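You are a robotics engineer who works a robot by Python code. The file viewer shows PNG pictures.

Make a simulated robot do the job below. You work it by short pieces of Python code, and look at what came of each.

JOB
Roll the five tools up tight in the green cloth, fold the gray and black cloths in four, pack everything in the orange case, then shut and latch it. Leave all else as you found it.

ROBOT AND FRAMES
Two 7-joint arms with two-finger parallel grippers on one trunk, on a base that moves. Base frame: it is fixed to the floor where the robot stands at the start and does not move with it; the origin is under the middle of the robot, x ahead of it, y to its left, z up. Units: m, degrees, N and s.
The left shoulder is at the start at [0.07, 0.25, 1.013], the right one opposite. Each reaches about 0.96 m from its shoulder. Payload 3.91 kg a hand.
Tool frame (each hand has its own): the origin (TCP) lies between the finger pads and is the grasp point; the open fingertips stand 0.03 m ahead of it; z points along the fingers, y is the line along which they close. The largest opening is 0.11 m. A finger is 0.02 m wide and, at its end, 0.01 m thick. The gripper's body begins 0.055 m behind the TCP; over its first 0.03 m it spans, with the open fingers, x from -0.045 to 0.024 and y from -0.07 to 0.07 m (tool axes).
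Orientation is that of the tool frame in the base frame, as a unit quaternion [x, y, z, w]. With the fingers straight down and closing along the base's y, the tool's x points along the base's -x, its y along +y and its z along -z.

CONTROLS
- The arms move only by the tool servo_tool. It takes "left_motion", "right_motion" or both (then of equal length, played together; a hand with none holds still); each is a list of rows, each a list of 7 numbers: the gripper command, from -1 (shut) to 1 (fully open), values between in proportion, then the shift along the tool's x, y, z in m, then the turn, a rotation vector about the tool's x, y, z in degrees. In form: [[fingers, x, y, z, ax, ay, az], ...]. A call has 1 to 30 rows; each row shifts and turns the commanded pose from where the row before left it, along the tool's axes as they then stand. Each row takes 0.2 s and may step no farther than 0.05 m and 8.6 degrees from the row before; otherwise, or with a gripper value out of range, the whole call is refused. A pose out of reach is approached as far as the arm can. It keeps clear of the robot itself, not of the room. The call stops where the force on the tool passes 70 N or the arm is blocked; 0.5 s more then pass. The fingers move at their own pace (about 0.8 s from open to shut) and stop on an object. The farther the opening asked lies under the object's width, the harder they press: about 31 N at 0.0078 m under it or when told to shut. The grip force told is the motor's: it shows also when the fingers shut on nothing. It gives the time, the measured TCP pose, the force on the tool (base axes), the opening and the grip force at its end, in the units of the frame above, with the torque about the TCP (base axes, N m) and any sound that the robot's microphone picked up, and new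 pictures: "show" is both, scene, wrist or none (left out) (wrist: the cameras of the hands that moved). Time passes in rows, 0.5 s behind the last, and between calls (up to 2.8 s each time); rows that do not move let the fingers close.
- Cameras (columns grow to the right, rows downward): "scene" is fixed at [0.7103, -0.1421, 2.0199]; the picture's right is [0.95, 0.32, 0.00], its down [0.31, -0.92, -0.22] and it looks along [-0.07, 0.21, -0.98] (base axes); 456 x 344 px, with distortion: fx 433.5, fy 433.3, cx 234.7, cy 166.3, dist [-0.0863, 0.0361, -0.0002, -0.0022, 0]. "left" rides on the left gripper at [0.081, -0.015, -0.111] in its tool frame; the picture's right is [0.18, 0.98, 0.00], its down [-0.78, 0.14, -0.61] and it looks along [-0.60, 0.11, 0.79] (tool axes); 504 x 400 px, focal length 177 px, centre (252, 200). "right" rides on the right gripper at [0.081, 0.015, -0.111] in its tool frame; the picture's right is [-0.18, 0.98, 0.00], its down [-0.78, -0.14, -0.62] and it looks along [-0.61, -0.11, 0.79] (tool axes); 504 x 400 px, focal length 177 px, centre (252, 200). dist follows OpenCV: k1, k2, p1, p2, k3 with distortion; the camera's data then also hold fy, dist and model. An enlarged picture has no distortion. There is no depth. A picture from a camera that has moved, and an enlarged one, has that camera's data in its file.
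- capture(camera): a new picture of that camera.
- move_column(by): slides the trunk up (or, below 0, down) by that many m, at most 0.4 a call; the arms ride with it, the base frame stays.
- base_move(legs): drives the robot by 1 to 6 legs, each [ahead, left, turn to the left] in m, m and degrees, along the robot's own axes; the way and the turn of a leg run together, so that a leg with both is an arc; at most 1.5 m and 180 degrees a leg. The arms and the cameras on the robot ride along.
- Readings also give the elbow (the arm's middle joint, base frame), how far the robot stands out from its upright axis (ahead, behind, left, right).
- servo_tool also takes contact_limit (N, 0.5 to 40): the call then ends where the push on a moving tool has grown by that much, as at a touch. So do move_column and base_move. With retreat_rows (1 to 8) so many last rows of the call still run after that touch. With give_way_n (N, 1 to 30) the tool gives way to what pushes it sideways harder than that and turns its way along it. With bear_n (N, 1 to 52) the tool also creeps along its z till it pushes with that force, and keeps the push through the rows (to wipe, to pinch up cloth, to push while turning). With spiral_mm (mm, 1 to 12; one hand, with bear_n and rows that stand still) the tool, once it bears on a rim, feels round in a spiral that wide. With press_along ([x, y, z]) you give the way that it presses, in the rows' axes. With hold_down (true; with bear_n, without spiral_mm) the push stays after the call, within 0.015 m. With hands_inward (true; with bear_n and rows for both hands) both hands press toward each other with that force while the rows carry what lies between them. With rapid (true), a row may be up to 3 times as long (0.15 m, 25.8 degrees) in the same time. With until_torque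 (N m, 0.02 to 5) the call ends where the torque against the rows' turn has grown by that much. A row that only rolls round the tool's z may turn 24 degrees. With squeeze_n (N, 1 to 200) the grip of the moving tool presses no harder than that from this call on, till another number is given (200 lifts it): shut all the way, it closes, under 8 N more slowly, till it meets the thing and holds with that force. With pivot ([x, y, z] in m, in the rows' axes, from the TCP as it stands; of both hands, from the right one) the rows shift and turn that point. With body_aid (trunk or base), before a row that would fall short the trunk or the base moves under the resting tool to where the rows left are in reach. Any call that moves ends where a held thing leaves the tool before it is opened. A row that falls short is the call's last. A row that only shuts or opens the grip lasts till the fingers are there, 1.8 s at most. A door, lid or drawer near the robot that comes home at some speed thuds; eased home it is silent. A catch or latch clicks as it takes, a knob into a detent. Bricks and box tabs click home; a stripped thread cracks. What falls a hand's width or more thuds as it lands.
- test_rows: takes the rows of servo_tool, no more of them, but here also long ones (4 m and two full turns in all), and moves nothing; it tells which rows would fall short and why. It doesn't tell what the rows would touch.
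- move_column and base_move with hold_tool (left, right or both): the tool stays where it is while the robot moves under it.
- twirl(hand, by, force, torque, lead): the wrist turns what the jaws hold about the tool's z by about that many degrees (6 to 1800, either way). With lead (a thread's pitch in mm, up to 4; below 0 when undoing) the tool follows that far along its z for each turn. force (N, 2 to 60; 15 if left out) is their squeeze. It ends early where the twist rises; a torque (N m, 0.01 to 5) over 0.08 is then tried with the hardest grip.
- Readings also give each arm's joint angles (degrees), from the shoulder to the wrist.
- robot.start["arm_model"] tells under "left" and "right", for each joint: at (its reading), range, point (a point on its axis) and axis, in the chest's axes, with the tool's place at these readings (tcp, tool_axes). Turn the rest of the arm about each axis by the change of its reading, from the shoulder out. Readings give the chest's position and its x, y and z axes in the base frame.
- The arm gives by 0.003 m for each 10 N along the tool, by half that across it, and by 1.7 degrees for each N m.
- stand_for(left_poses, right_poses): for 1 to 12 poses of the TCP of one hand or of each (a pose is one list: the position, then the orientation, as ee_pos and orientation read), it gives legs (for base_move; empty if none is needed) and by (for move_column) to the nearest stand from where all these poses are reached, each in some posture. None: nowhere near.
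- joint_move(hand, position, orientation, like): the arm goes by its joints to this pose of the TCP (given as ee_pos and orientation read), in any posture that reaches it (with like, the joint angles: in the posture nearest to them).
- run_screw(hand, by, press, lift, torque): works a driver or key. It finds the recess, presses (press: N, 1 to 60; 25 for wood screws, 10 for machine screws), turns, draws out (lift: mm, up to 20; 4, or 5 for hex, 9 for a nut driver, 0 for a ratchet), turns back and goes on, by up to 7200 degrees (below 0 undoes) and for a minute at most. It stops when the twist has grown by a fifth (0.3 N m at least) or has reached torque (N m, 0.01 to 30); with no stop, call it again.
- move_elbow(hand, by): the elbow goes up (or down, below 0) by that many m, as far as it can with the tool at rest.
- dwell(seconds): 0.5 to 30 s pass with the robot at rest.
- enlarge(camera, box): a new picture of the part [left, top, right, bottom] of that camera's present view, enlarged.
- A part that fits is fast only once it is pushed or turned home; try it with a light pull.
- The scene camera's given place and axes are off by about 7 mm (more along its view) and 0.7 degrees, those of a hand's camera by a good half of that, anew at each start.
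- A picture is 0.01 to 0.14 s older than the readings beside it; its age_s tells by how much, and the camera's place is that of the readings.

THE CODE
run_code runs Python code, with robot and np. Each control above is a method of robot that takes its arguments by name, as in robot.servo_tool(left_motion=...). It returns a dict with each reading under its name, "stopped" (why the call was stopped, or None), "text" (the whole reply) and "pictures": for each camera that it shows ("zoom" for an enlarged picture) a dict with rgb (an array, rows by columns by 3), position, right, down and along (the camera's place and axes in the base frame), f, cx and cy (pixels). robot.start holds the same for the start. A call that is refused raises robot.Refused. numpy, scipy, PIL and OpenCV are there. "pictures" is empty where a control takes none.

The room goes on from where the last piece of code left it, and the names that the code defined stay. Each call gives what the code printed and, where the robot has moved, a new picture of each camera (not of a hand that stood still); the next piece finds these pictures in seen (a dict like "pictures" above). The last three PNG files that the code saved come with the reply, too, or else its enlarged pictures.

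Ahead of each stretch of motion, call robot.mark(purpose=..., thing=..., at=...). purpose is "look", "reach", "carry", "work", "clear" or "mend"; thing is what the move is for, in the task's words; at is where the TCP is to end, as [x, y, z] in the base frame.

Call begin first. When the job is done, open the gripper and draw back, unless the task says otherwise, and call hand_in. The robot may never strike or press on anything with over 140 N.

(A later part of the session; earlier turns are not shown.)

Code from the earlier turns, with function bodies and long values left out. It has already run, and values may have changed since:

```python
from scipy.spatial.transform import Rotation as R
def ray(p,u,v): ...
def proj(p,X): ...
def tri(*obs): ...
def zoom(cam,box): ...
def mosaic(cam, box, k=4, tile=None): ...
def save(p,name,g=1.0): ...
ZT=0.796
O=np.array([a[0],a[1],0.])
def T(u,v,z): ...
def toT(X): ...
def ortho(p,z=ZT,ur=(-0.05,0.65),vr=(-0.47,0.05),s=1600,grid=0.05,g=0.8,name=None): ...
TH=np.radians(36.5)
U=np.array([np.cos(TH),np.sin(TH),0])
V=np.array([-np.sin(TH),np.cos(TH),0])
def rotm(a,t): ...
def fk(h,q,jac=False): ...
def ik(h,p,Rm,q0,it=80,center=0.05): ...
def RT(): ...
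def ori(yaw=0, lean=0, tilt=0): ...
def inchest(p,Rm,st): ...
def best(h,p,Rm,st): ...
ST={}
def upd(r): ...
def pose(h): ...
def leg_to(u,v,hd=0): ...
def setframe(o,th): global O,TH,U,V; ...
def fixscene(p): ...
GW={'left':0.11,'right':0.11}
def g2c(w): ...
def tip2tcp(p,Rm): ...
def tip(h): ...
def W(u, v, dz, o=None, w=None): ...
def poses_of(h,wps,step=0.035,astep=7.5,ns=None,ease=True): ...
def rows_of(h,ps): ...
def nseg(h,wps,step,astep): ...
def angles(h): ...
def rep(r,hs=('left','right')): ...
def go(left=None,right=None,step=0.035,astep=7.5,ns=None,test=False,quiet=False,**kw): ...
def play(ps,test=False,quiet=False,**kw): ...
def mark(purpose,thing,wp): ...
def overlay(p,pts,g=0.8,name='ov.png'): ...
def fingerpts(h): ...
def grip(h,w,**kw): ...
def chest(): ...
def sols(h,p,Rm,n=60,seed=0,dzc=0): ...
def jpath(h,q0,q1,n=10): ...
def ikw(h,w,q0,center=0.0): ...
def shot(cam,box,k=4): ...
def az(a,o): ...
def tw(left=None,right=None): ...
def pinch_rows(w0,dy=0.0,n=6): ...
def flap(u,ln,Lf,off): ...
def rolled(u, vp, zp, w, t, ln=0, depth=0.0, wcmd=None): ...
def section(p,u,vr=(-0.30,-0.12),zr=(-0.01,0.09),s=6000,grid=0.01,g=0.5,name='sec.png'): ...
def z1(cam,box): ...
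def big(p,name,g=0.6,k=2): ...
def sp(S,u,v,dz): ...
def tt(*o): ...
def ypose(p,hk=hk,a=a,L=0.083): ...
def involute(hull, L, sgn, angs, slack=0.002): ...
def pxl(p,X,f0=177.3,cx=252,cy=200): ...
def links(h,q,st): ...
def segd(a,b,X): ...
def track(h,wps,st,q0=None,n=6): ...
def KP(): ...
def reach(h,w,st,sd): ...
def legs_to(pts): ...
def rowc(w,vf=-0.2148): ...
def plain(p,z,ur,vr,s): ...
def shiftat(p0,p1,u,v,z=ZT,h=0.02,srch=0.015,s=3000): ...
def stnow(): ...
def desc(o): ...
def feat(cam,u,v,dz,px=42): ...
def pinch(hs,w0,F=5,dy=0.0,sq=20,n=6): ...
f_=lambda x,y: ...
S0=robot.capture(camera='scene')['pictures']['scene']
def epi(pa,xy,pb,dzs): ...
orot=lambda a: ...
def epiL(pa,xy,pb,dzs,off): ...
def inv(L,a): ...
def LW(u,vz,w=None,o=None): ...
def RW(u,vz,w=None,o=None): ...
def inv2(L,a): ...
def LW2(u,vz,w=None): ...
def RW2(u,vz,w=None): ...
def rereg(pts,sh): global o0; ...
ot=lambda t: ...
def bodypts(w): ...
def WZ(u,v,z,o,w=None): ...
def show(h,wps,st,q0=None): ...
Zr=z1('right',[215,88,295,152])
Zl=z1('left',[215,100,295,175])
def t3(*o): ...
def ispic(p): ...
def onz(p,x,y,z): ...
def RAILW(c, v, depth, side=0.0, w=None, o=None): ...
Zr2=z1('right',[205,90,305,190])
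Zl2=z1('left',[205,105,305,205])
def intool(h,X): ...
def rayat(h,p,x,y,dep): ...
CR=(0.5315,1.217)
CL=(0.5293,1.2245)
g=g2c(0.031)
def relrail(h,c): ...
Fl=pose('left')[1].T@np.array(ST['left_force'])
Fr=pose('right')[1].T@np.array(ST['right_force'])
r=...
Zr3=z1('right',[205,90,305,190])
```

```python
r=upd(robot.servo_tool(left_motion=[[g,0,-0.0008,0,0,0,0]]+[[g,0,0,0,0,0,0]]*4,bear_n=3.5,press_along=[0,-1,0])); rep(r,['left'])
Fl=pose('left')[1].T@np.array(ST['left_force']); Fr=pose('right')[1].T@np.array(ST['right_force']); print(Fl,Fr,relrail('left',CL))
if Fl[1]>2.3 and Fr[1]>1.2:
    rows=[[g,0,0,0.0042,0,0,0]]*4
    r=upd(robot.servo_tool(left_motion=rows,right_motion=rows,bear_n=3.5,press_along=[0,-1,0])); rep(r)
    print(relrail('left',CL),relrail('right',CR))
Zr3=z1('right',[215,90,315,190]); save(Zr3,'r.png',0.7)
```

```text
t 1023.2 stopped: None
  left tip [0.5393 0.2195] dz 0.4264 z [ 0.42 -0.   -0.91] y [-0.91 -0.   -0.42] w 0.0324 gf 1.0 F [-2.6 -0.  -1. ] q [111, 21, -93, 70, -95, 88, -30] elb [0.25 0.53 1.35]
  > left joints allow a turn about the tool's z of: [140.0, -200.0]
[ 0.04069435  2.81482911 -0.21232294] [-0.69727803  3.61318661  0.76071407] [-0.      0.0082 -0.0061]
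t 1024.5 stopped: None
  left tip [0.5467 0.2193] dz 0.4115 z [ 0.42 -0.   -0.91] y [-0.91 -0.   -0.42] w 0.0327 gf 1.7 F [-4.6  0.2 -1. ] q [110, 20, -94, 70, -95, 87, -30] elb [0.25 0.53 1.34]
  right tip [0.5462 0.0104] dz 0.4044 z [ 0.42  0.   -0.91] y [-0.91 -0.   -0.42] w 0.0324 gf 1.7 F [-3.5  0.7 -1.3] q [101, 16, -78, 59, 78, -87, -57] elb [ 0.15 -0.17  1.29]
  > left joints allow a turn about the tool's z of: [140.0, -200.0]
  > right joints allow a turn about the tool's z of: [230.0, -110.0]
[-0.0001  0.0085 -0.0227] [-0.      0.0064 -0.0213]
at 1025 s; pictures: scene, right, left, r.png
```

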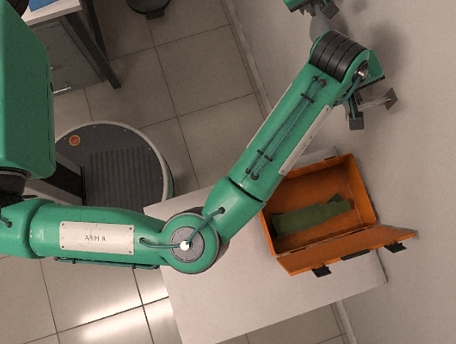

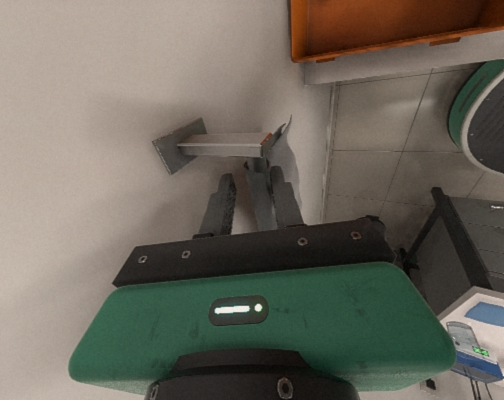

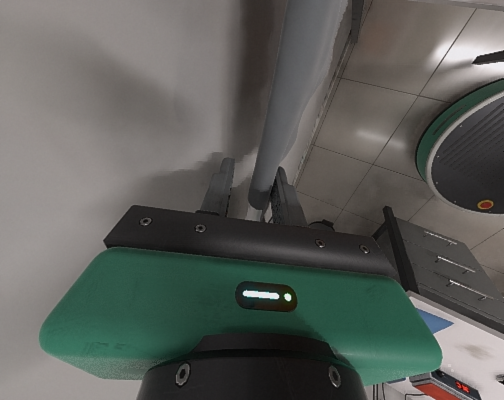

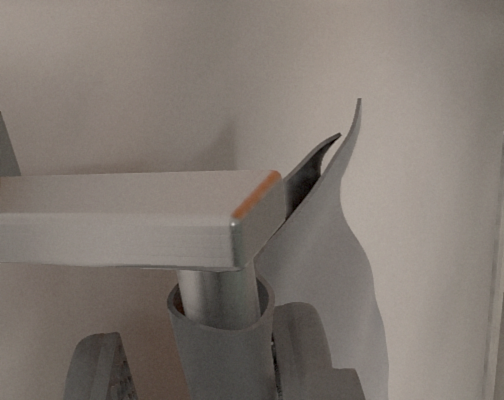

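```python
CR=(0.5307,1.2166); CL=(0.5300,1.2248)
mark('reach','gray cloth',RAILW(CR,0.010,0.007))
go(left=[RAILW(CL,0.2195,0.021,-0.001),RAILW(CL,0.2195,0.007,0.0)],right=[RAILW(CR,0.010,0.020,-0.001),RAILW(CR,0.010,0.007,0.0)],ns=[2,2],quiet=True)
Zr4=z1('right',[215,90,315,190]); save(Zr4,'r.png',0.7)
def onu(p,x,y,u):
    o,d=ray(p,x,y); a=toT(o); du=d@U; return toT(o+d*((u-a[0])/du)).round(4)
print(onu(Zr3,360,99,0.522),onu(Zr3,339,134,0.54))
```

```text
[ 0.522  -0.0278  1.152 ] [ 0.54   -0.0084  1.1111]
at 1027 s; pictures: scene, right, left, r.png
```

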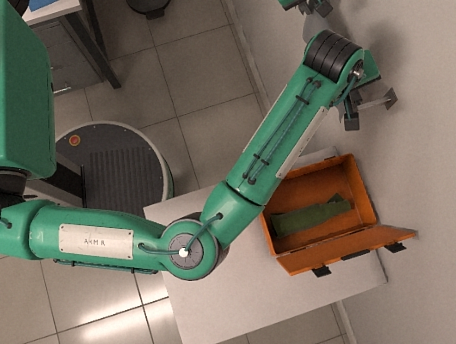

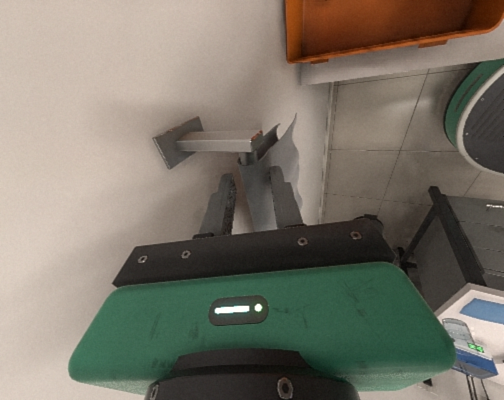

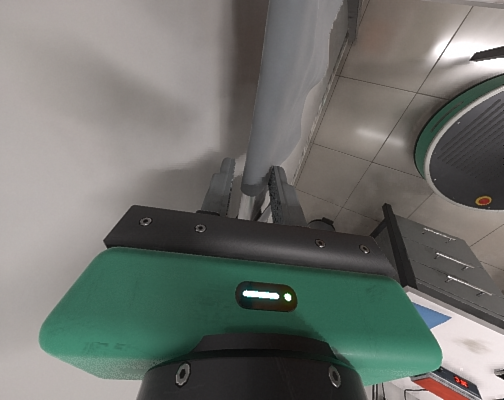

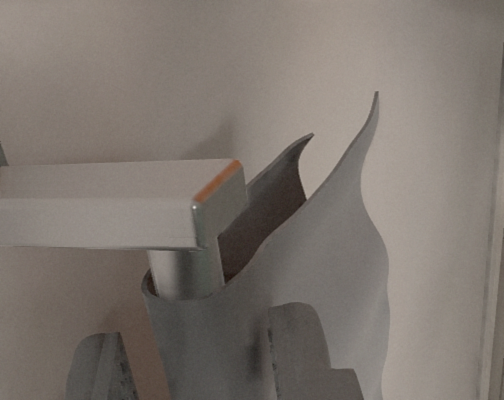

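```python
def onv(p,x,y,v):
    o,d=ray(p,x,y); a=toT(o); return toT(o+d*((v-a[1])/(d@V))).round(4)
print(onv(Zr4,377,93,-0.017),onu(Zr4,377,93,0.5197),onv(Zr4,313,134,-0.005),onu(Zr4,313,134,0.540))
print(relrail('left',CL),relrail('right',CR))
x,y=proj(S0,T(0.525,0.0,1.15))[0]
save(z1('scene',[x-38,y-29,x+38,y+29]),'s.png',0.7)
save(shot('left',[220,0,350,230],4),'l.png',0.7)
```

```text
[ 0.52   -0.017   1.1107] [ 0.5197 -0.0173  1.1119] [ 0.5421 -0.005   1.1048] [ 0.54   -0.0068  1.1109]
[ 0.      0.0005 -0.0075] [ 0.      0.0008 -0.0081]
at 1027 s; pictures: s.png, l.png
```

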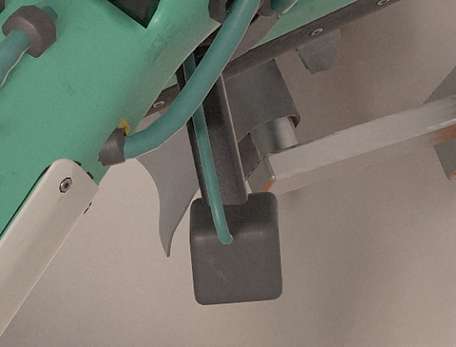

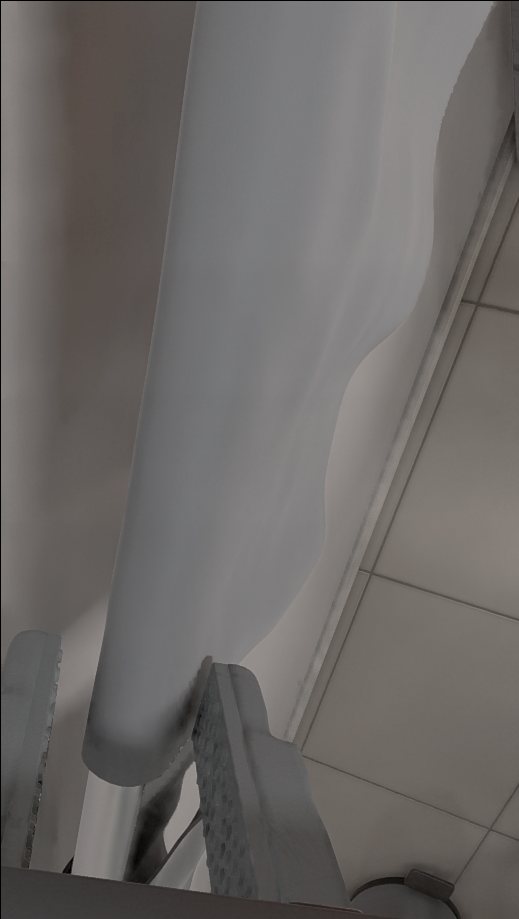

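```python
oT2=ori(90,17,0)
mark('work','gray cloth',RAILW(CR,0.010,-0.03,o=oT2))
go(left=[RAILW(CL,0.2195,0.008,0.0,0.022,oT2)],right=[RAILW(CR,0.010,0.008,0.0,0.022,oT2)],ns=[3],quiet=True)
rows=[[-1,0,0,0,0,0,0]]*3
r=upd(robot.servo_tool(left_motion=rows,right_motion=rows,squeeze_n=10)); GW['left']=GW['right']=0.0; rep(r)
rows=[[-1,0,0,-0.003,0,0,0]]*8+[[-1,0,0,-0.006,0,0,0]]*2
r=upd(robot.servo_tool(left_motion=rows,right_motion=rows)); rep(r)
save(z1('right',[205,80,315,190]),'r.png',0.7); save(z1('left',[205,105,315,205]),'l.png',0.7)
```

```text
t 1029.2 stopped: None
  left tip [0.5322 0.2186] dz 0.4217 z [ 0.29 -0.   -0.96] y [-0.96 -0.   -0.29] w 0.0165 gf 8.3 F [-1.8  0.3 -0.1] q [110, 19, -92, 64, -89, 93, -34] elb [0.25 0.52 1.35]
  right tip [0.5324 0.0102] dz 0.4139 z [ 0.29 -0.   -0.96] y [-0.96  0.   -0.29] w 0.0168 gf 9.4 F [-1.5  0.1  1.5] q [102, 12, -77, 53, 81, -95, -60] elb [ 0.15 -0.15  1.3 ]
  > left joints allow a turn about the tool's z of: [130.0, -200.0]
  > right joints allow a turn about the tool's z of: [230.0, -110.0]
t 1031.9 stopped: None
  left tip [0.5223 0.2189] dz 0.4553 z [ 0.29 -0.01 -0.96] y [-0.96  0.   -0.29] w 0.0084 gf 17.6 F [-1.2  0.1 -0.3] q [113, 18, -90, 64, -88, 96, -35] elb [0.25 0.51 1.36]
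  right tip [0.5228 0.0103] dz 0.4476 z [ 0.29 -0.   -0.96] y [-0.96  0.   -0.29] w 0.0087 gf 11.0 F [ 0.3  0.6 -0.2] q [105, 12, -76, 52, 82, -97, -61] elb [ 0.15 -0.15  1.32]
  > left joints allow a turn about the tool's z of: [130.0, -210.0]
  > right joints allow a turn about the tool's z of: [230.0, -110.0]
at 1033 s; pictures: scene, right, left, r.png, l.png
```

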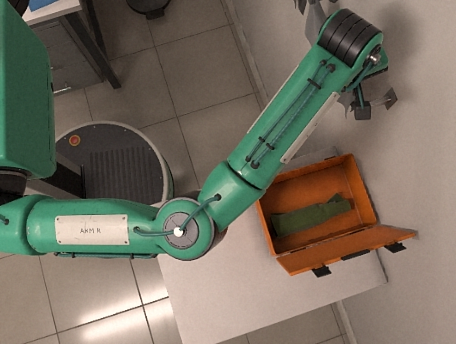

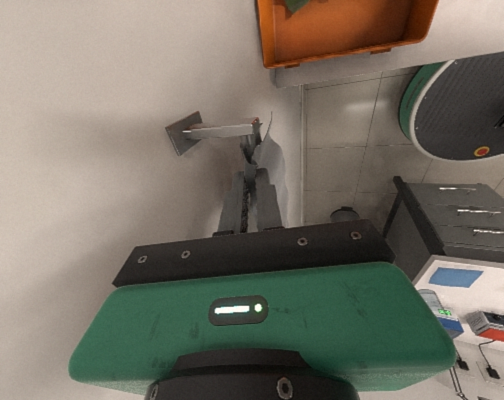

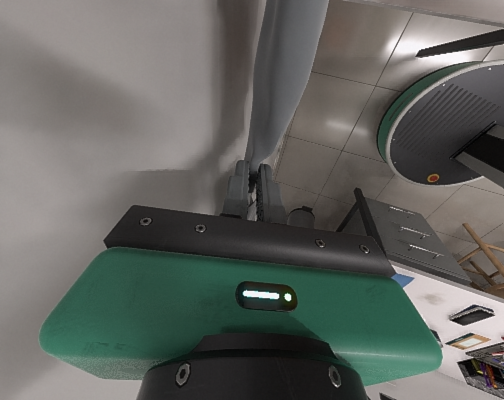

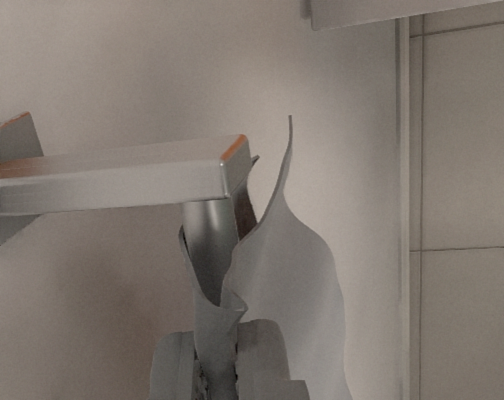

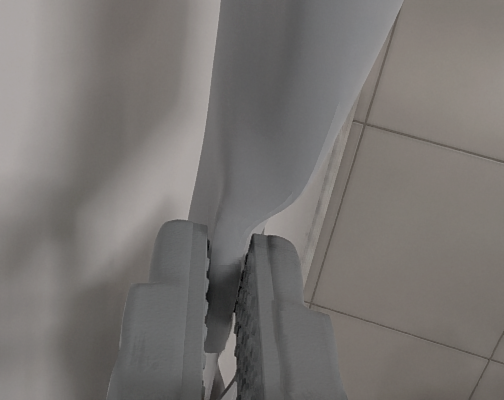

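```python
def ride(w,stA,stB):
    # the pose at stand A that becomes w (table frame pose) after riding to stand B
    pc,Rc=inchest(w[0],w[1],stB); u,v,hd,zc=stA; Rb=R.from_euler('z',TH+np.radians(hd)).as_matrix()
    return (T(u,v,zc)+Rb@pc,Rb@Rc,w[2])
stA=stnow(); stB=(stA[0],stA[1],-40,stA[3])
oD=ori(90,15,0)
gR=WZ(0.235,-0.21,1.08,oD); gL=WZ(0.235,-0.001,1.088,oD)
cR=ride(gR,stA,stB); cL=ride(gL,stA,stB); print(toT(cR[0]),toT(cL[0]))
Rw=[WZ(0.505,0.010,1.295,oT2),WZ(0.46,0.012,1.32,oT2),WZ(0.41,0.03,1.27,ori(98,16,0)),cR]
Lw=[WZ(0.505,0.219,1.303,oT2),WZ(0.46,0.221,1.328,oT2),WZ(0.381,0.237,1.278,ori(98,16,0)),cL]
r=tw(Lw,Rw)
if 'every row' in r['text']:
    mark('carry','gray cloth',gR)
    r=go(left=Lw,right=Rw,ns=[2,2,3,6])
    if not r['stopped'] and min(ST['left_gripper_width'],ST['right_gripper_width'])>0.001:
        r=upd(robot.base_move(legs=[[0,0,float(stB[2]-stA[2])]])); rep(r); print(stnow())
    ZR=shot('right',[60,0,440,240],2); save(ZR,'r.png',0.7)
    ZL=shot('left',[60,0,440,240],2); save(ZL,'l.png',0.7)
```

```text
[0.3895 0.0732 1.109 ] [0.2868 0.2552 1.117 ]
every row is in reach
t 1036.8 stopped: None
  left tip [0.2934 0.2591] dz 0.2916 z [ 0.23  0.13 -0.96] y [-0.84 -0.47 -0.27] w 0.0084 gf 17.0 F [-0.9  0.3 -0.4] q [108, 31, -96, 116, -88, 95, 33] elb [0.24 0.6  1.32]
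  right tip [0.3964 0.0777] dz 0.2833 z [ 0.23  0.13 -0.97] y [-0.84 -0.47 -0.26] w 0.0084 gf 10.3 F [-0.2  0.8 -0.2] q [90, 26, -77, 92, 83, -89, -64] elb [ 0.12 -0.24  1.22]
  > left joints allow a turn about the tool's z of: [200.0, -140.0]
  > right joints allow a turn about the tool's z of: [240.0, -100.0]
t 1039.0 stopped: None
  left tip [0.2375 0.0045] dz 0.2920 z [ 0.27  0.01 -0.96] y [-0.96 -0.02 -0.27] w 0.0084 gf 16.8 F [-1.   0.1 -0.3] q [108, 31, -96, 116, -88, 95, 33] elb [0.36 0.33 1.32]
  right tip [ 0.2429 -0.2036] dz 0.2832 z [ 0.26  0.01 -0.96] y [-0.96 -0.02 -0.26] w 0.0087 gf 10.3 F [-0.1  0.3 -0.3] q [89, 26, -77, 92, 83, -88, -64] elb [-0.15 -0.35  1.21]
(np.float64(-0.2334), np.float64(0.2371), np.float64(-38.973922071051554), np.float64(1.2143))
at 1040 s; pictures: scene, right, left, r.png, l.png
```

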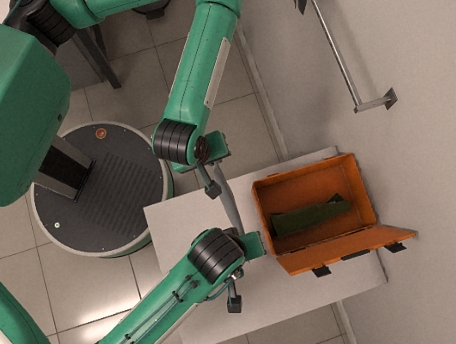

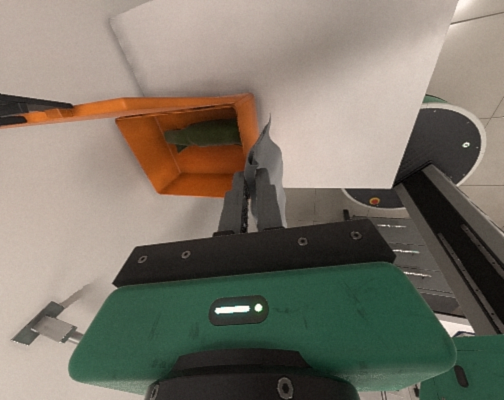

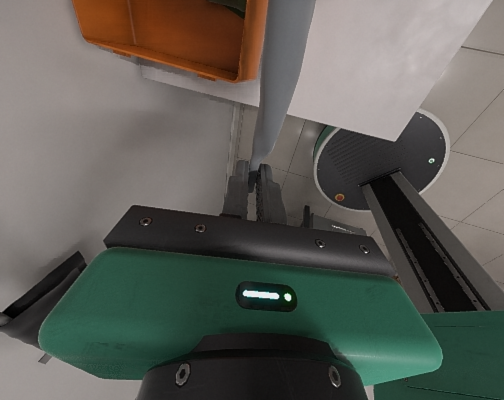

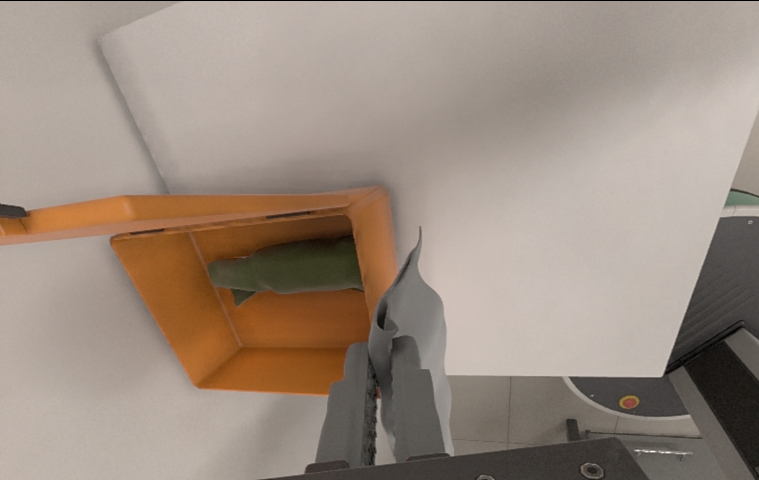

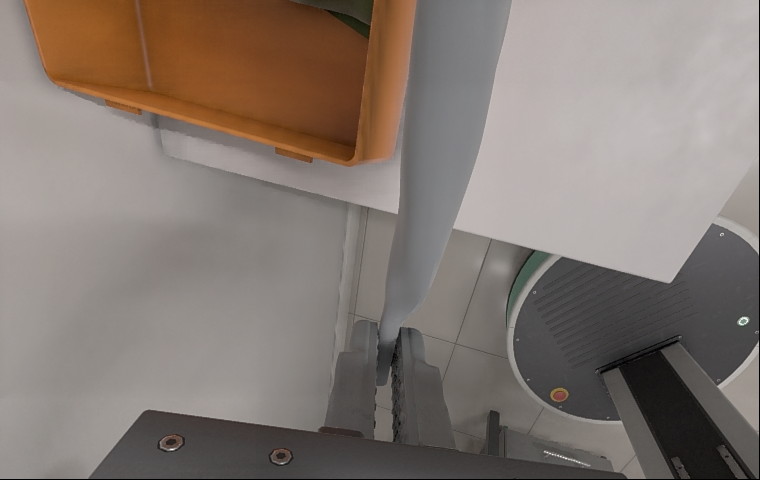

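```python
print('R',onz(ZR,663,376,ZT),onz(ZR,100,38,ZT),onz(ZR,450,375,ZT),onz(ZR,758,100,ZT))
print('L',onz(ZL,671,282,ZT+0.008),onz(ZL,163,153,ZT+0.008),onz(ZL,455,229,ZT+0.008),onz(ZL,758,158,ZT+0.008))
print('case corner L',onz(ZL,355,164,ZT+0.008+0.115),'R',onz(ZR,194,387,ZT+0.115))
```

```text
R [0.0081 0.0021 0.796 ] [ 0.5868 -0.3951  0.796 ] [0.2603 0.0057 0.796 ] [ 0.016  -0.2527  0.796 ]
L [0.0071 0.0057 0.804 ] [0.596  0.0204 0.804 ] [0.2341 0.0132 0.804 ] [ 0.0092 -0.1031  0.804 ]
case corner L [ 0.3182 -0.0367  0.919 ] R [ 0.5891 -0.0478  0.911 ]
at 1040 s; pictures: none, as the robot has not moved
```

```python
setframe(O+0.0045*U+0.0075*V,np.degrees(TH+0.022)); o0=ori(0,0,0)
print(stnow(),tip('left'),tip('right'))
vL=-0.001; vR=vL-0.209
path=[(0.232,0.16,15),(0.222,0.105,15),(0.19,0.075,20),(0.15,0.048,28),(0.12,0.026,36),(0.103,0.013,42)]
Lw=[W(u,vL,z+0.008,ori(90,l,0)) for u,z,l in path]; Rw=[W(u,vR,z,ori(90,l,0)) for u,z,l in path]
r=tw(Lw,Rw); show('left',Lw,stnow()); show('right',Rw,stnow());
save(z1('right',[215,95,315,195]),'r.png',0.7)
x,y=proj(S0,T(0.235,-0.1,ZT+0.25))[0]
save(z1('scene',[x-55,y-45,x+55,y+45]),'s.png',0.7)
```

```text
(np.float64(-0.2328), np.float64(0.2348), np.float64(-40.234429220339365), np.float64(1.2143)) [ 0.2329 -0.0081  1.088 ] [ 0.2337 -0.2163  1.0792]
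every row is in reach
   left ([99, 31, -106, 118, -101, 86, 38], np.float64(0.0), [0.37, 0.3, 1.26], [0.18, -0.0, 1.18], np.float64(0.319))
   left ([92, 30, -108, 117, -108, 84, 41], np.float64(0.0), [0.37, 0.29, 1.22], [0.17, -0.0, 1.12], np.float64(0.314))
   left ([91, 23, -113, 119, -114, 85, 50], np.float64(0.0), [0.36, 0.25, 1.21], [0.11, -0.0, 1.09], np.float64(0.333))
   left ([91, 12, -120, 119, -118, 89, 64], np.float64(0.0), [0.32, 0.18, 1.21], [0.05, -0.0, 1.05], np.float64(0.367))
   left ([90, 1, -125, 117, -119, 93, 74], np.float64(0.0), [0.28, 0.12, 1.2], [-0.01, -0.0, 1.01], np.float64(0.377))
   left ([88, -6, -129, 115, -119, 97, 79], np.float64(0.0), [0.25, 0.08, 1.19], [-0.04, -0.0, 0.98], np.float64(0.371))
   right ([80, 26, -83, 93, 74, -79, -64], np.float64(0.0), [-0.17, -0.35, 1.15], [0.18, -0.21, 1.17], np.float64(0.158))
   right ([74, 27, -83, 93, 69, -77, -64], np.float64(0.0), [-0.18, -0.35, 1.12], [0.17, -0.21, 1.11], np.float64(0.155))
   right ([67, 32, -81, 101, 61, -72, -62], np.float64(0.0), [-0.22, -0.36, 1.08], [0.11, -0.21, 1.08], np.float64(0.198))
   right ([57, 40, -77, 110, 51, -65, -61], np.float64(0.0), [-0.29, -0.36, 1.05], [0.05, -0.21, 1.04], np.float64(0.261))
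   right ([46, 45, -71, 115, 40, -57, -61], np.float64(0.0), [-0.35, -0.35, 1.01], [-0.01, -0.21, 1.0], np.float64(0.314))
   right ([37, 48, -66, 117, 34, -50, -61], np.float64(0.0), [-0.39, -0.33, 1.0], [-0.04, -0.21, 0.97], np.float64(0.348))
at 1040 s; pictures: scene, r.png, s.png
```

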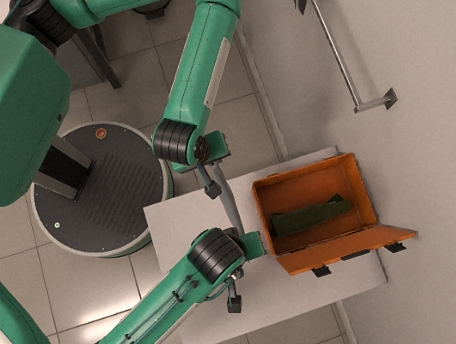

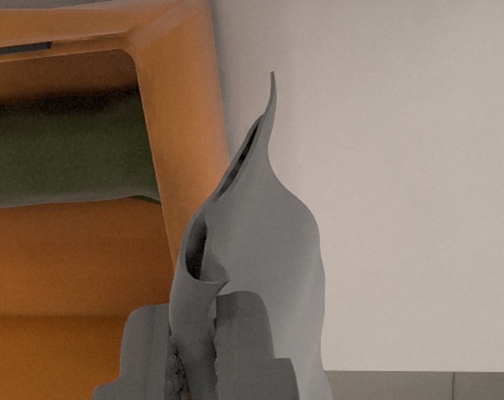

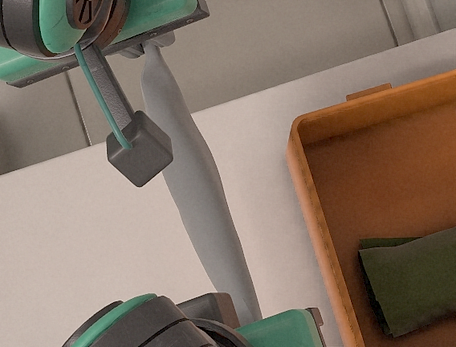

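```python
vL=-0.002; vR=vL-0.2085
path=[(0.245,0.16,15),(0.24,0.11,15),(0.205,0.082,20),(0.16,0.052,28),(0.122,0.028,36),(0.095,0.0145,42)]
Lw=[W(u,vL,z+0.008,ori(90,l,0)) for u,z,l in path]; Rw=[W(u,vR,z,ori(90,l,0)) for u,z,l in path]
r=tw(Lw,Rw)
if 'every row' in r['text']:
    mark('work','gray cloth',Rw[-1])
    go(left=Lw,right=Rw,ns=[4,2,2,3,3,3])
    ZR=shot('right',[60,40,340,240],3); save(ZR,'r.png',0.7)
    ZL=shot('left',[60,0,340,240],3); save(ZL,'l.png',0.7)
    SS=shot('scene',[150,170,270,310],6); ortho(SS,z=ZT+0.005,ur=(-0.01,0.30),vr=(-0.28,0.05),s=2700,grid=0.02,g=0.8,name='o.png')
```

```text
every row is in reach
t 1044.4 stopped: None
  left tip [ 0.0962 -0.0012] dz 0.0220 z [ 0.67 -0.   -0.74] y [-0.74  0.   -0.67] w 0.0084 gf 17.3 F [-0.9  0.3 -0.5] q [82, -2, -123, 115, -124, 106, 75] elb [0.26 0.11 1.15]
  right tip [ 0.0957 -0.2106] dz 0.0143 z [ 0.67  0.   -0.74] y [-0.74  0.   -0.67] w 0.0084 gf 10.3 F [0.6 0.9 0.1] q [53, 52, -86, 118, 30, -44, -48] elb [-0.38 -0.36  1.06]
  > left joints allow a turn about the tool's z of: [210.0, -100.0]
  > right joints allow a turn about the tool's z of: [300.0, -190.0]
at 1045 s; pictures: scene, right, left, r.png, l.png, o.png
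```

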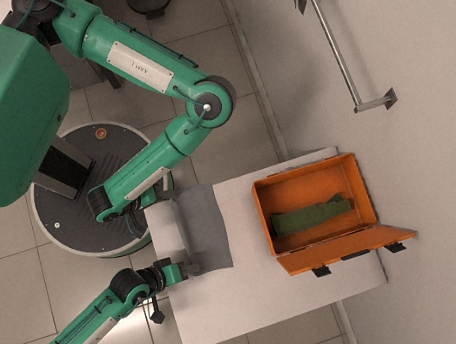

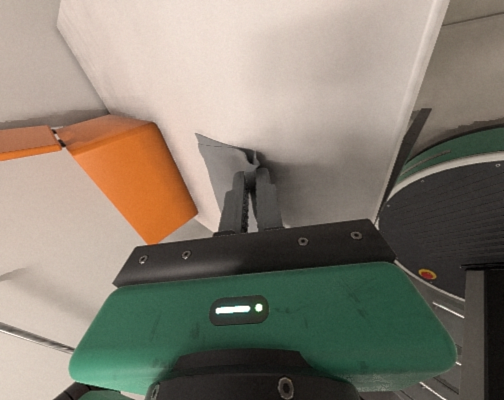

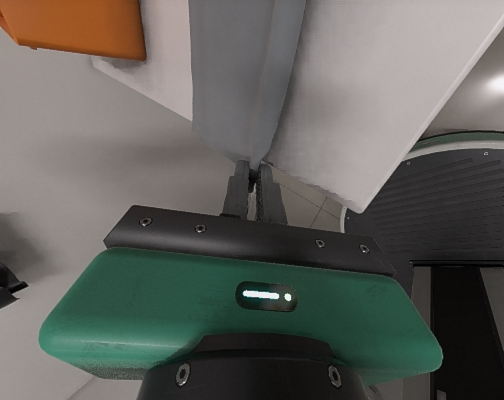

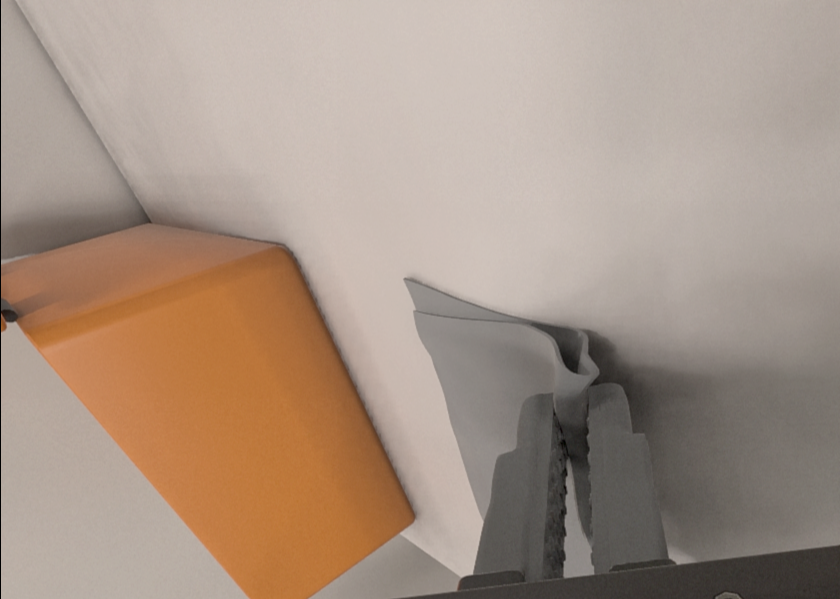

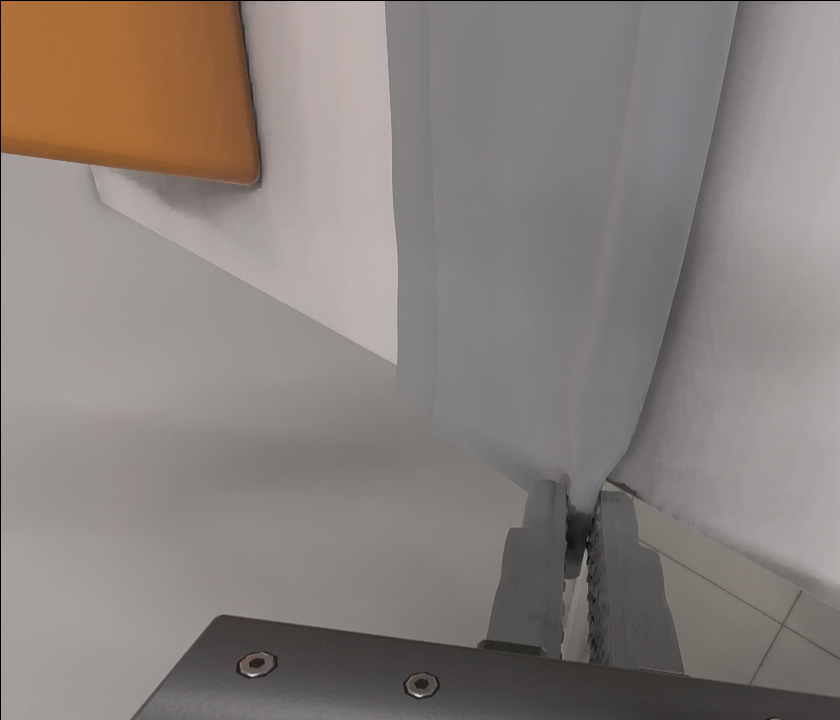

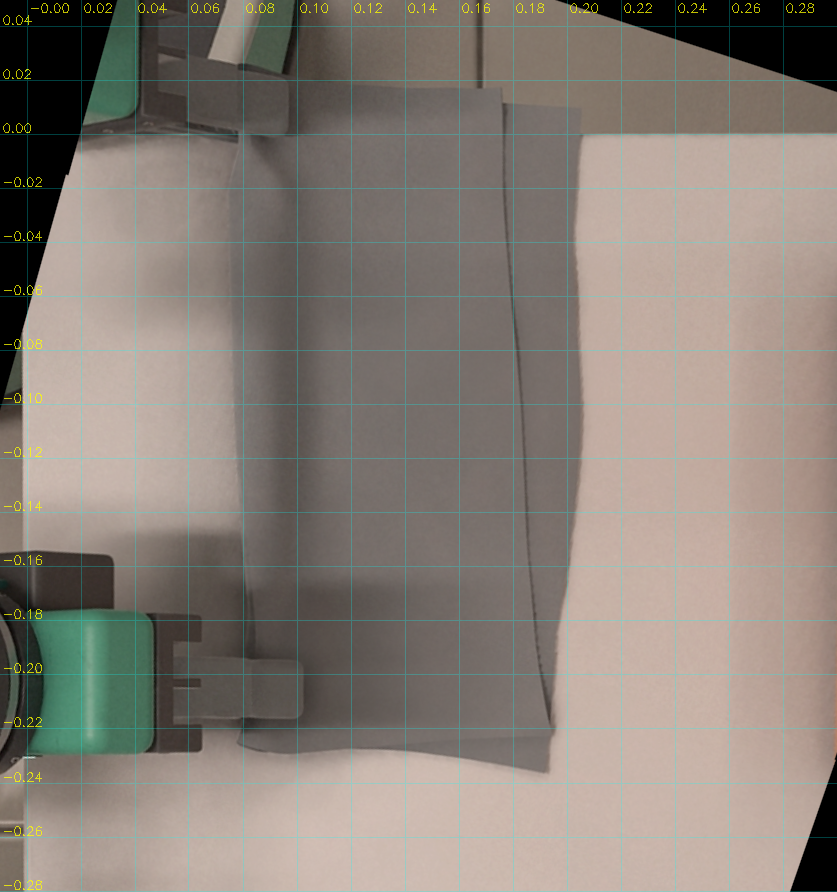

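```python
o42=ori(90,42,0)
Lw=[W(0.099,-0.001,0.0265,o42,0.021),W(0.072,-0.001,0.045,o42,0.021),W(0.085,-0.005,0.075,ori(65,25,0),0.012),W(0.13,-0.017,0.06,ori(25,8,0),0.0),W(0.146,-0.021,0.02,o0,0.0)]
r=tw(Lw,None)
if 'every row' in r['text']:
    mark('mend','gray cloth',Lw[-1])
    go(left=Lw,ns=[3,2,4,6,4])
    ZL=shot('left',[100,40,380,240],3); save(ZL,'l.png',0.7)
    ortho(ZL,z=ZT+0.011,ur=(0.04,0.26),vr=(-0.16,0.05),s=4000,grid=0.01,g=0.8,name='o.png')
```

```text
every row is in reach
t 1048.8 stopped: None
  left tip [ 0.1456 -0.021 ] dz 0.0195 z [-0.01 -0.   -1.  ] y [ 0.  1. -0.] w 0.0 gf 24.8 F [-0.7  0.4 -0.3] q [92, 20, -121, 111, -100, 61, -47] elb [0.35 0.23 1.22]
  > left joints allow a turn about the tool's z of: [120.0, -250.0]
at 1049 s; pictures: scene, left, l.png, o.png
```

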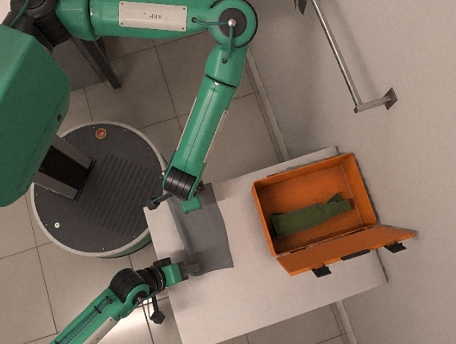

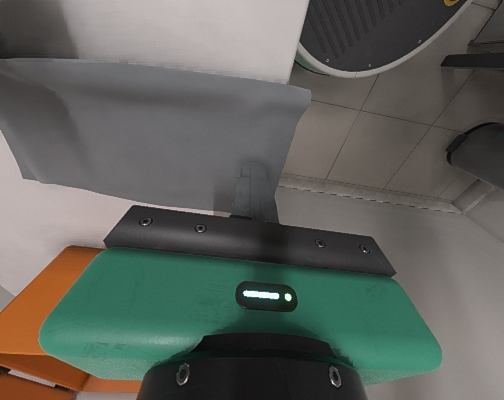

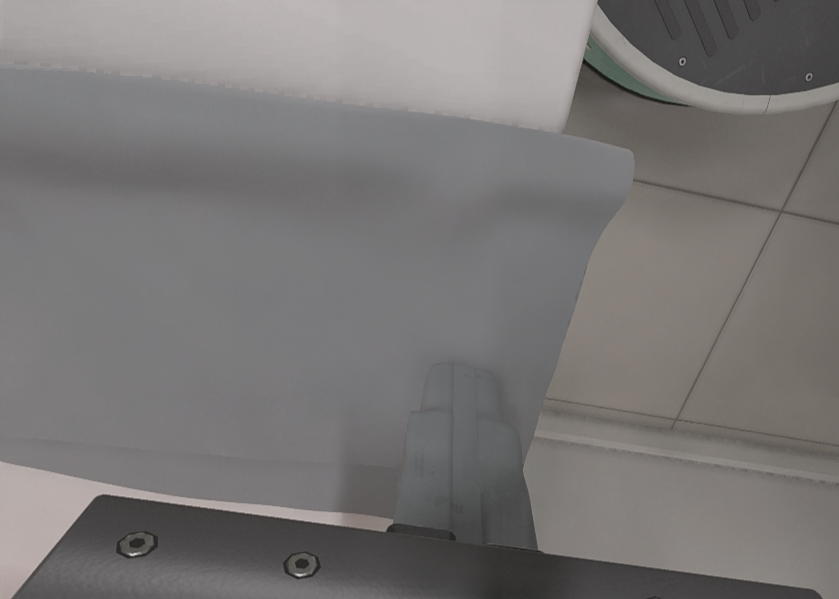

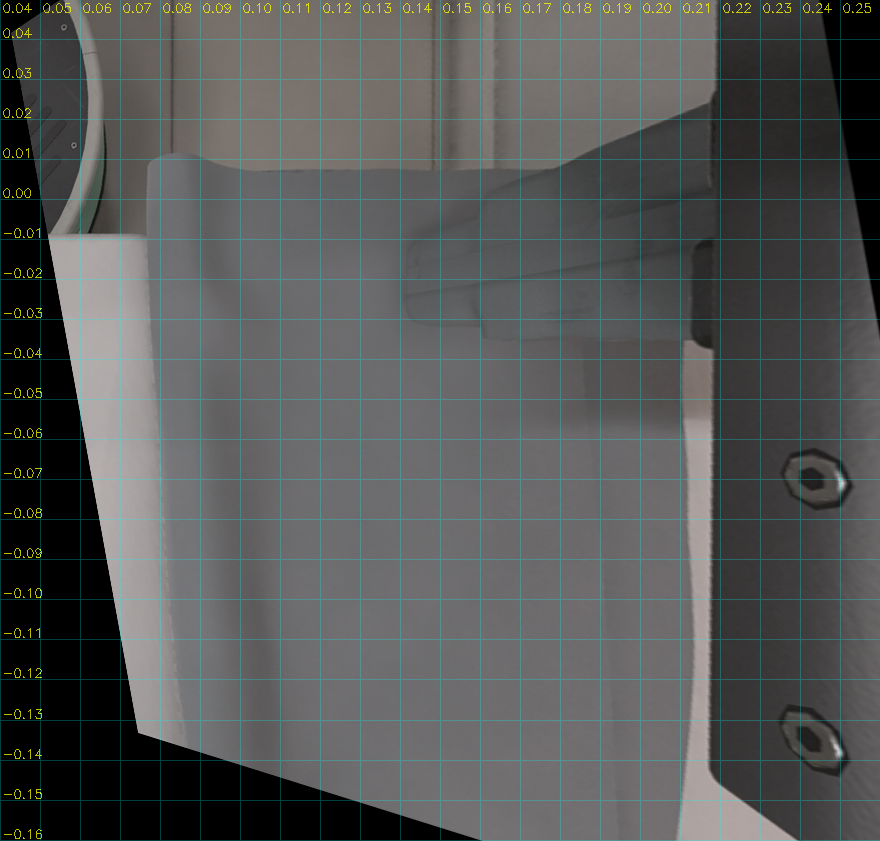

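```python
go(left=[W(0.147,-0.029,0.014,o0,0.0)],ns=[2],quiet=True)
r=go(left=[W(0.147,-0.029,0.004,o0,0.0)],ns=[4],contact_limit=2.5)
d=pose('left')[1].T@(0.025*U-0.005*V)/6
r=upd(robot.servo_tool(left_motion=[[-1,0,0,0,0,0,0]]*2+[[-1,d[0],d[1],0,0,0,0]]*6,bear_n=2.5)); rep(r,['left'])
SS=shot('scene',[150,170,270,310],6); ortho(SS,z=ZT+0.005,ur=(-0.01,0.30),vr=(-0.28,0.05),s=2700,grid=0.02,g=0.8,name='o.png')
ZL=shot('left',[60,20,340,240],3); save(ZL,'l.png',0.7)
```

```text
t 1050.8 stopped: stopped in row 4 (left hand): the force on the tool changed by as much as was asked; the commanded pose now lies on the row's line, as far along as the tool got
  left tip [ 0.1472 -0.0291] dz 0.0090 z [ 0. -0. -1.] y [-0.  1. -0.] w 0.0 gf 25.5 F [-0.5  0.6  0.1] q [91, 19, -121, 109, -100, 61, -48] elb [0.35 0.23 1.21]
  > left joints allow a turn about the tool's z of: [120.0, -250.0]
  > stopped in row 4 (left hand): the force on the tool changed by as much as was asked; the commanded pose now lies on the row's line, as far along as the tool got
t 1052.9 stopped: None
  left tip [ 0.1722 -0.0344] dz 0.0086 z [-0. -0. -1.] y [-0.  1. -0.] w 0.0 gf 24.4 F [-1.2  0.9  2.2] q [91, 20, -121, 106, -99, 61, -52] elb [0.35 0.24 1.21]
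  > left joints allow a turn about the tool's z of: [120.0, -230.0]
at 1053 s; pictures: scene, left, o.png, l.png
```

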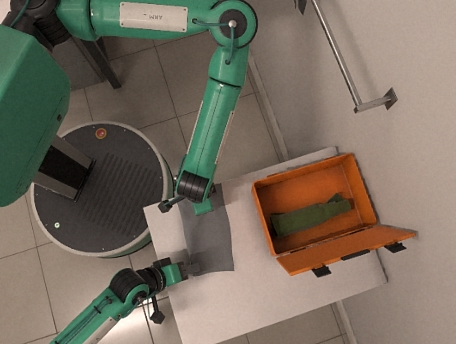

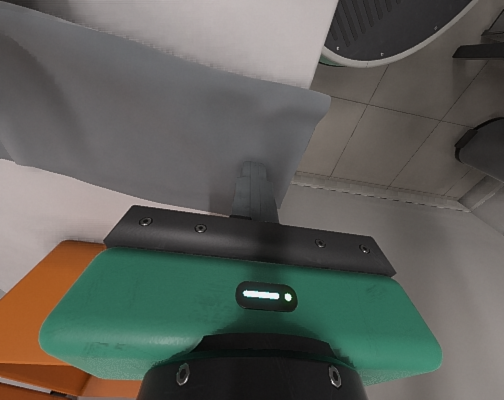

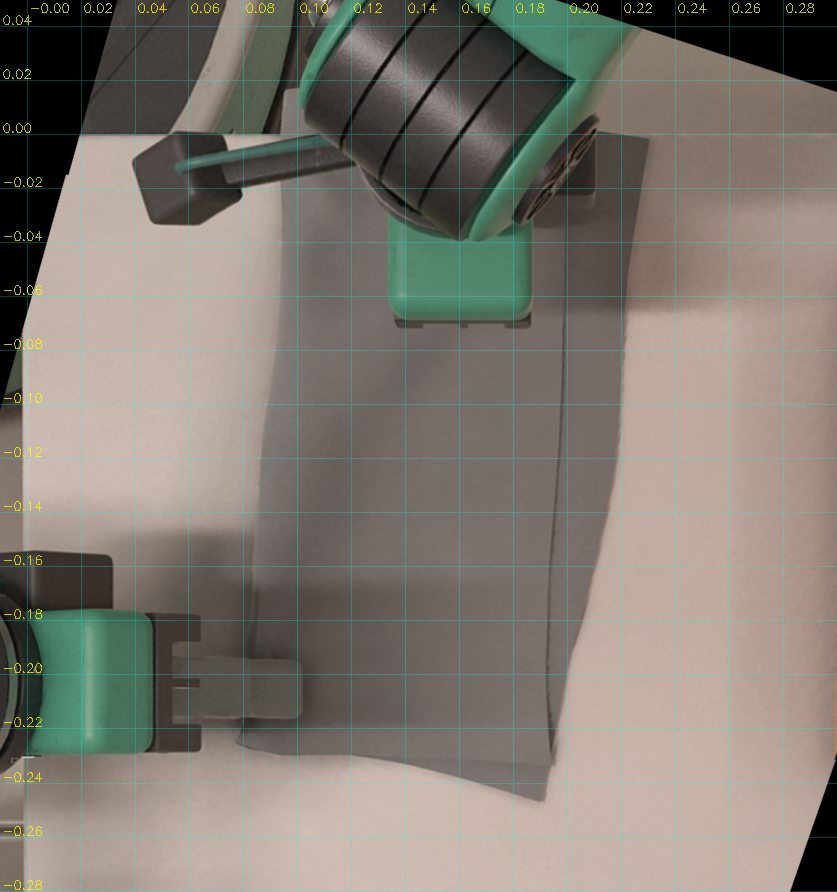

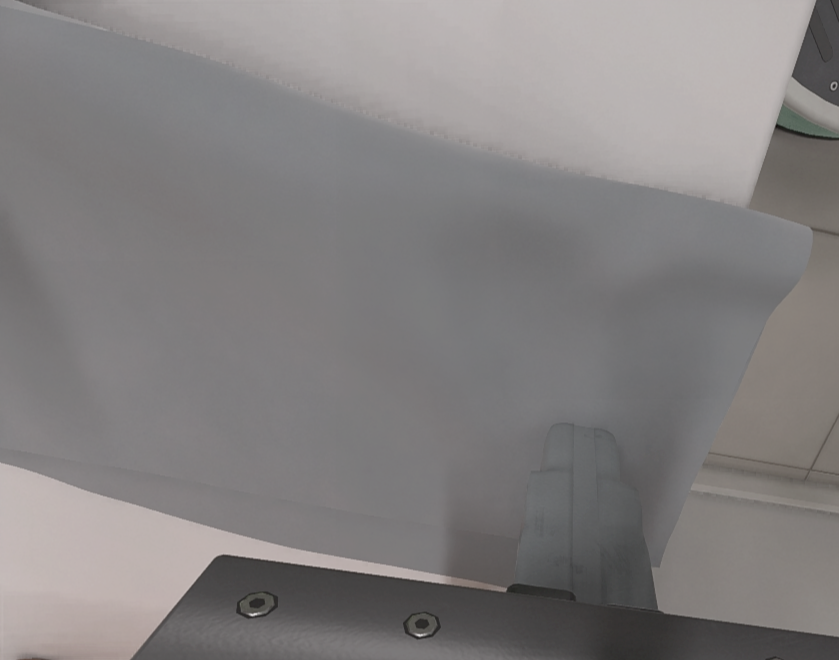

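```python
mark('mend','gray cloth',W(0.19,-0.036,0.025,o0))
go(left=[W(0.174,-0.034,0.016,o0,0.008),W(0.189,-0.037,0.016,o0,0.024),W(0.190,-0.037,0.0115,o0,0.024)],ns=[1,2,1],quiet=True)
pinch('left',0.024,F=4,sq=12,n=5)
go(left=[W(0.192,-0.037,0.026,o0)],ns=[3])
ZL=shot('left',[130,80,340,240],4); save(ZL,'l.png',0.7)
ZR=shot('right',[160,110,280,240],5); save(ZR,'r.png',0.7)
SS=shot('scene',[170,170,260,290],6); ortho(SS,z=ZT+0.005,ur=(0.04,0.30),vr=(-0.28,0.05),s=2700,grid=0.02,g=0.8,name='o.png');
```

```text
t 1055.1 stopped: None
  left tip [ 0.1902 -0.0362] dz 0.0089 z [ 0.  0. -1.] y [0. 1. 0.] w 0.0246 gf 0.4 F [-1.3  1.3  4.3] q [91, 22, -120, 104, -97, 61, -56] elb [0.35 0.24 1.21]
  > left joints allow a turn about the tool's z of: [110.0, -230.0]
t 1063.1 stopped: None
  left tip [ 0.1893 -0.037 ] dz 0.0089 z [ 0.01  0.   -1.  ] y [0. 1. 0.] w 0.003 gf 13.4 F [0.2 0.4 4.1] q [91, 21, -120, 104, -98, 61, -55] elb [0.35 0.24 1.21]
  > left joints allow a turn about the tool's z of: [110.0, -230.0]
t 1064.2 stopped: None
  left tip [ 0.1923 -0.0366] dz 0.0246 z [-0.   -0.01 -1.  ] y [ 0.    1.   -0.01] w 0.003 gf 13.7 F [-0.7  0.2 -0.4] q [92, 23, -119, 105, -96, 62, -56] elb [0.36 0.25 1.22]
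  > left joints allow a turn about the tool's z of: [110.0, -230.0]
at 1064 s; pictures: scene, left, l.png, r.png, o.png
```

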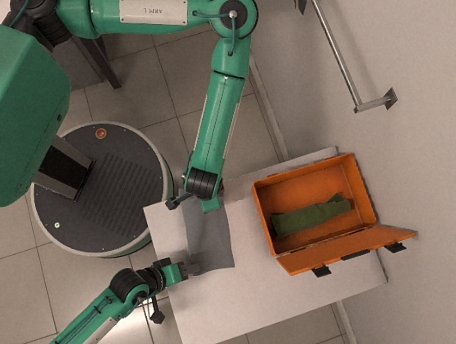

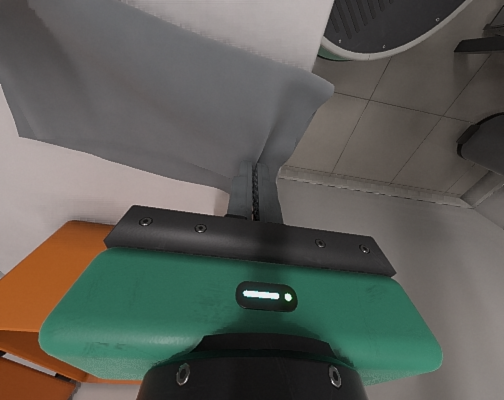

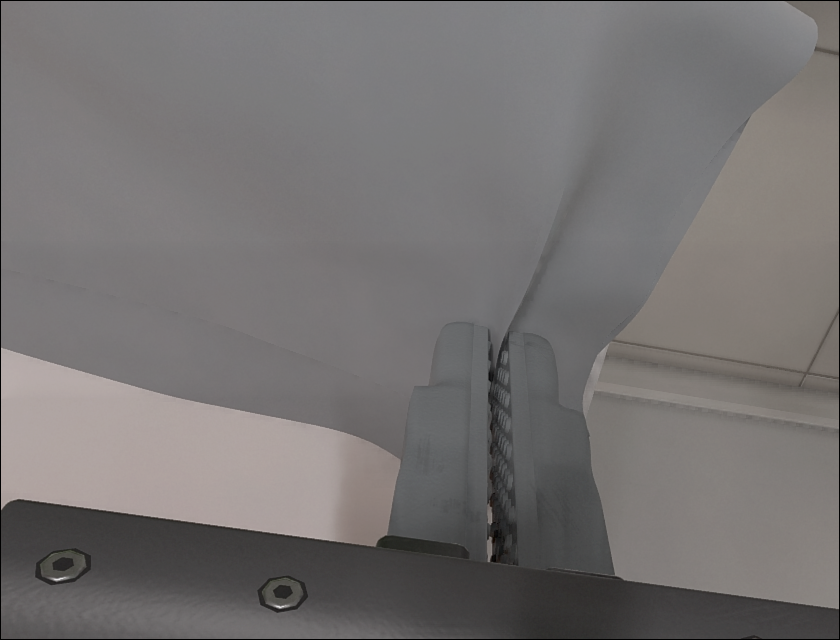

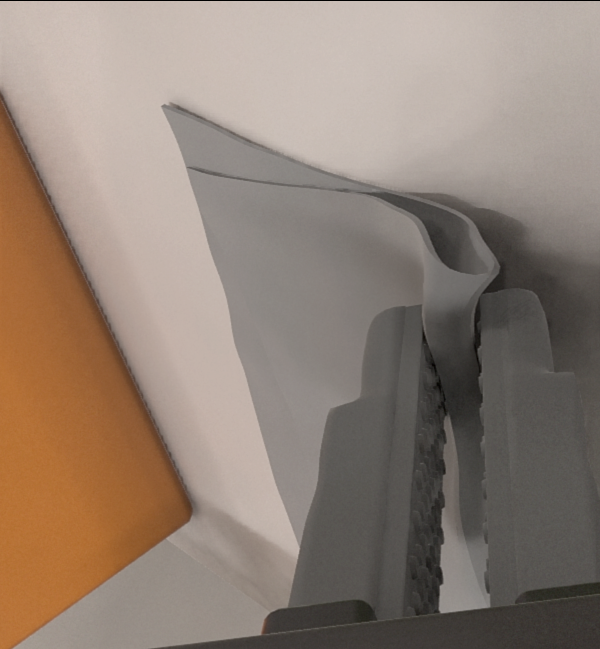

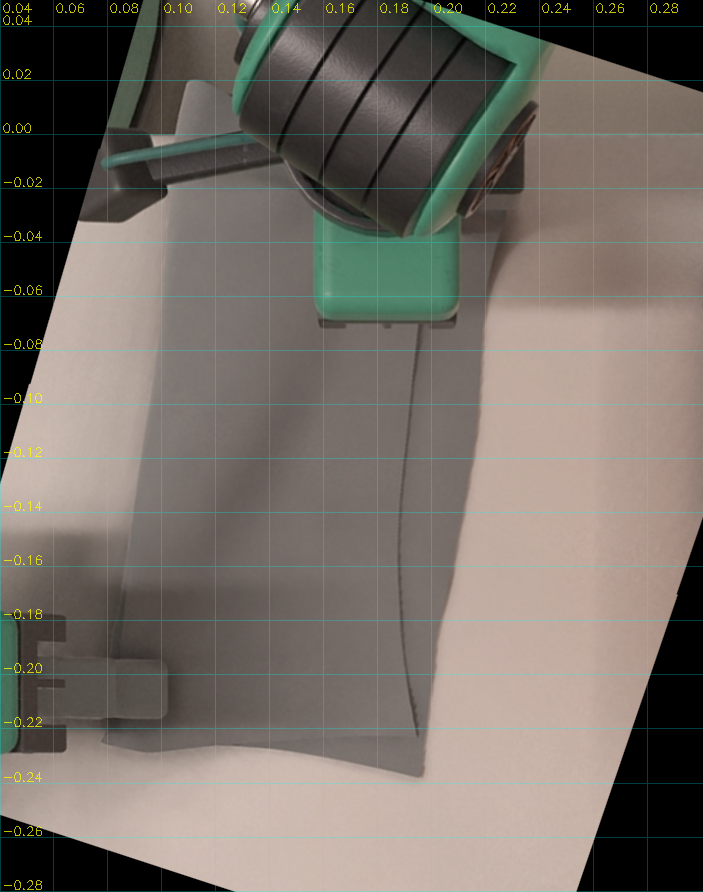

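```python
go(left=[W(0.196,-0.033,0.043,o0)],ns=[3])
ZL=shot('left',[130,80,340,240],4); save(ZL,'l.png',0.7)
SS=shot('scene',[170,170,260,290],6); ortho(SS,z=ZT+0.005,ur=(0.04,0.30),vr=(-0.28,0.05),s=2700,grid=0.02,g=0.8,name='o.png');
```

```text
t 1065.4 stopped: None
  left tip [ 0.1963 -0.033 ] dz 0.0425 z [-0.  0. -1.] y [-0.01  1.    0.  ] w 0.003 gf 13.2 F [-1.  -0.1 -0.3] q [94, 24, -119, 106, -95, 63, -56] elb [0.36 0.26 1.23]
  > left joints allow a turn about the tool's z of: [110.0, -230.0]
at 1065 s; pictures: scene, left, l.png, o.png
```

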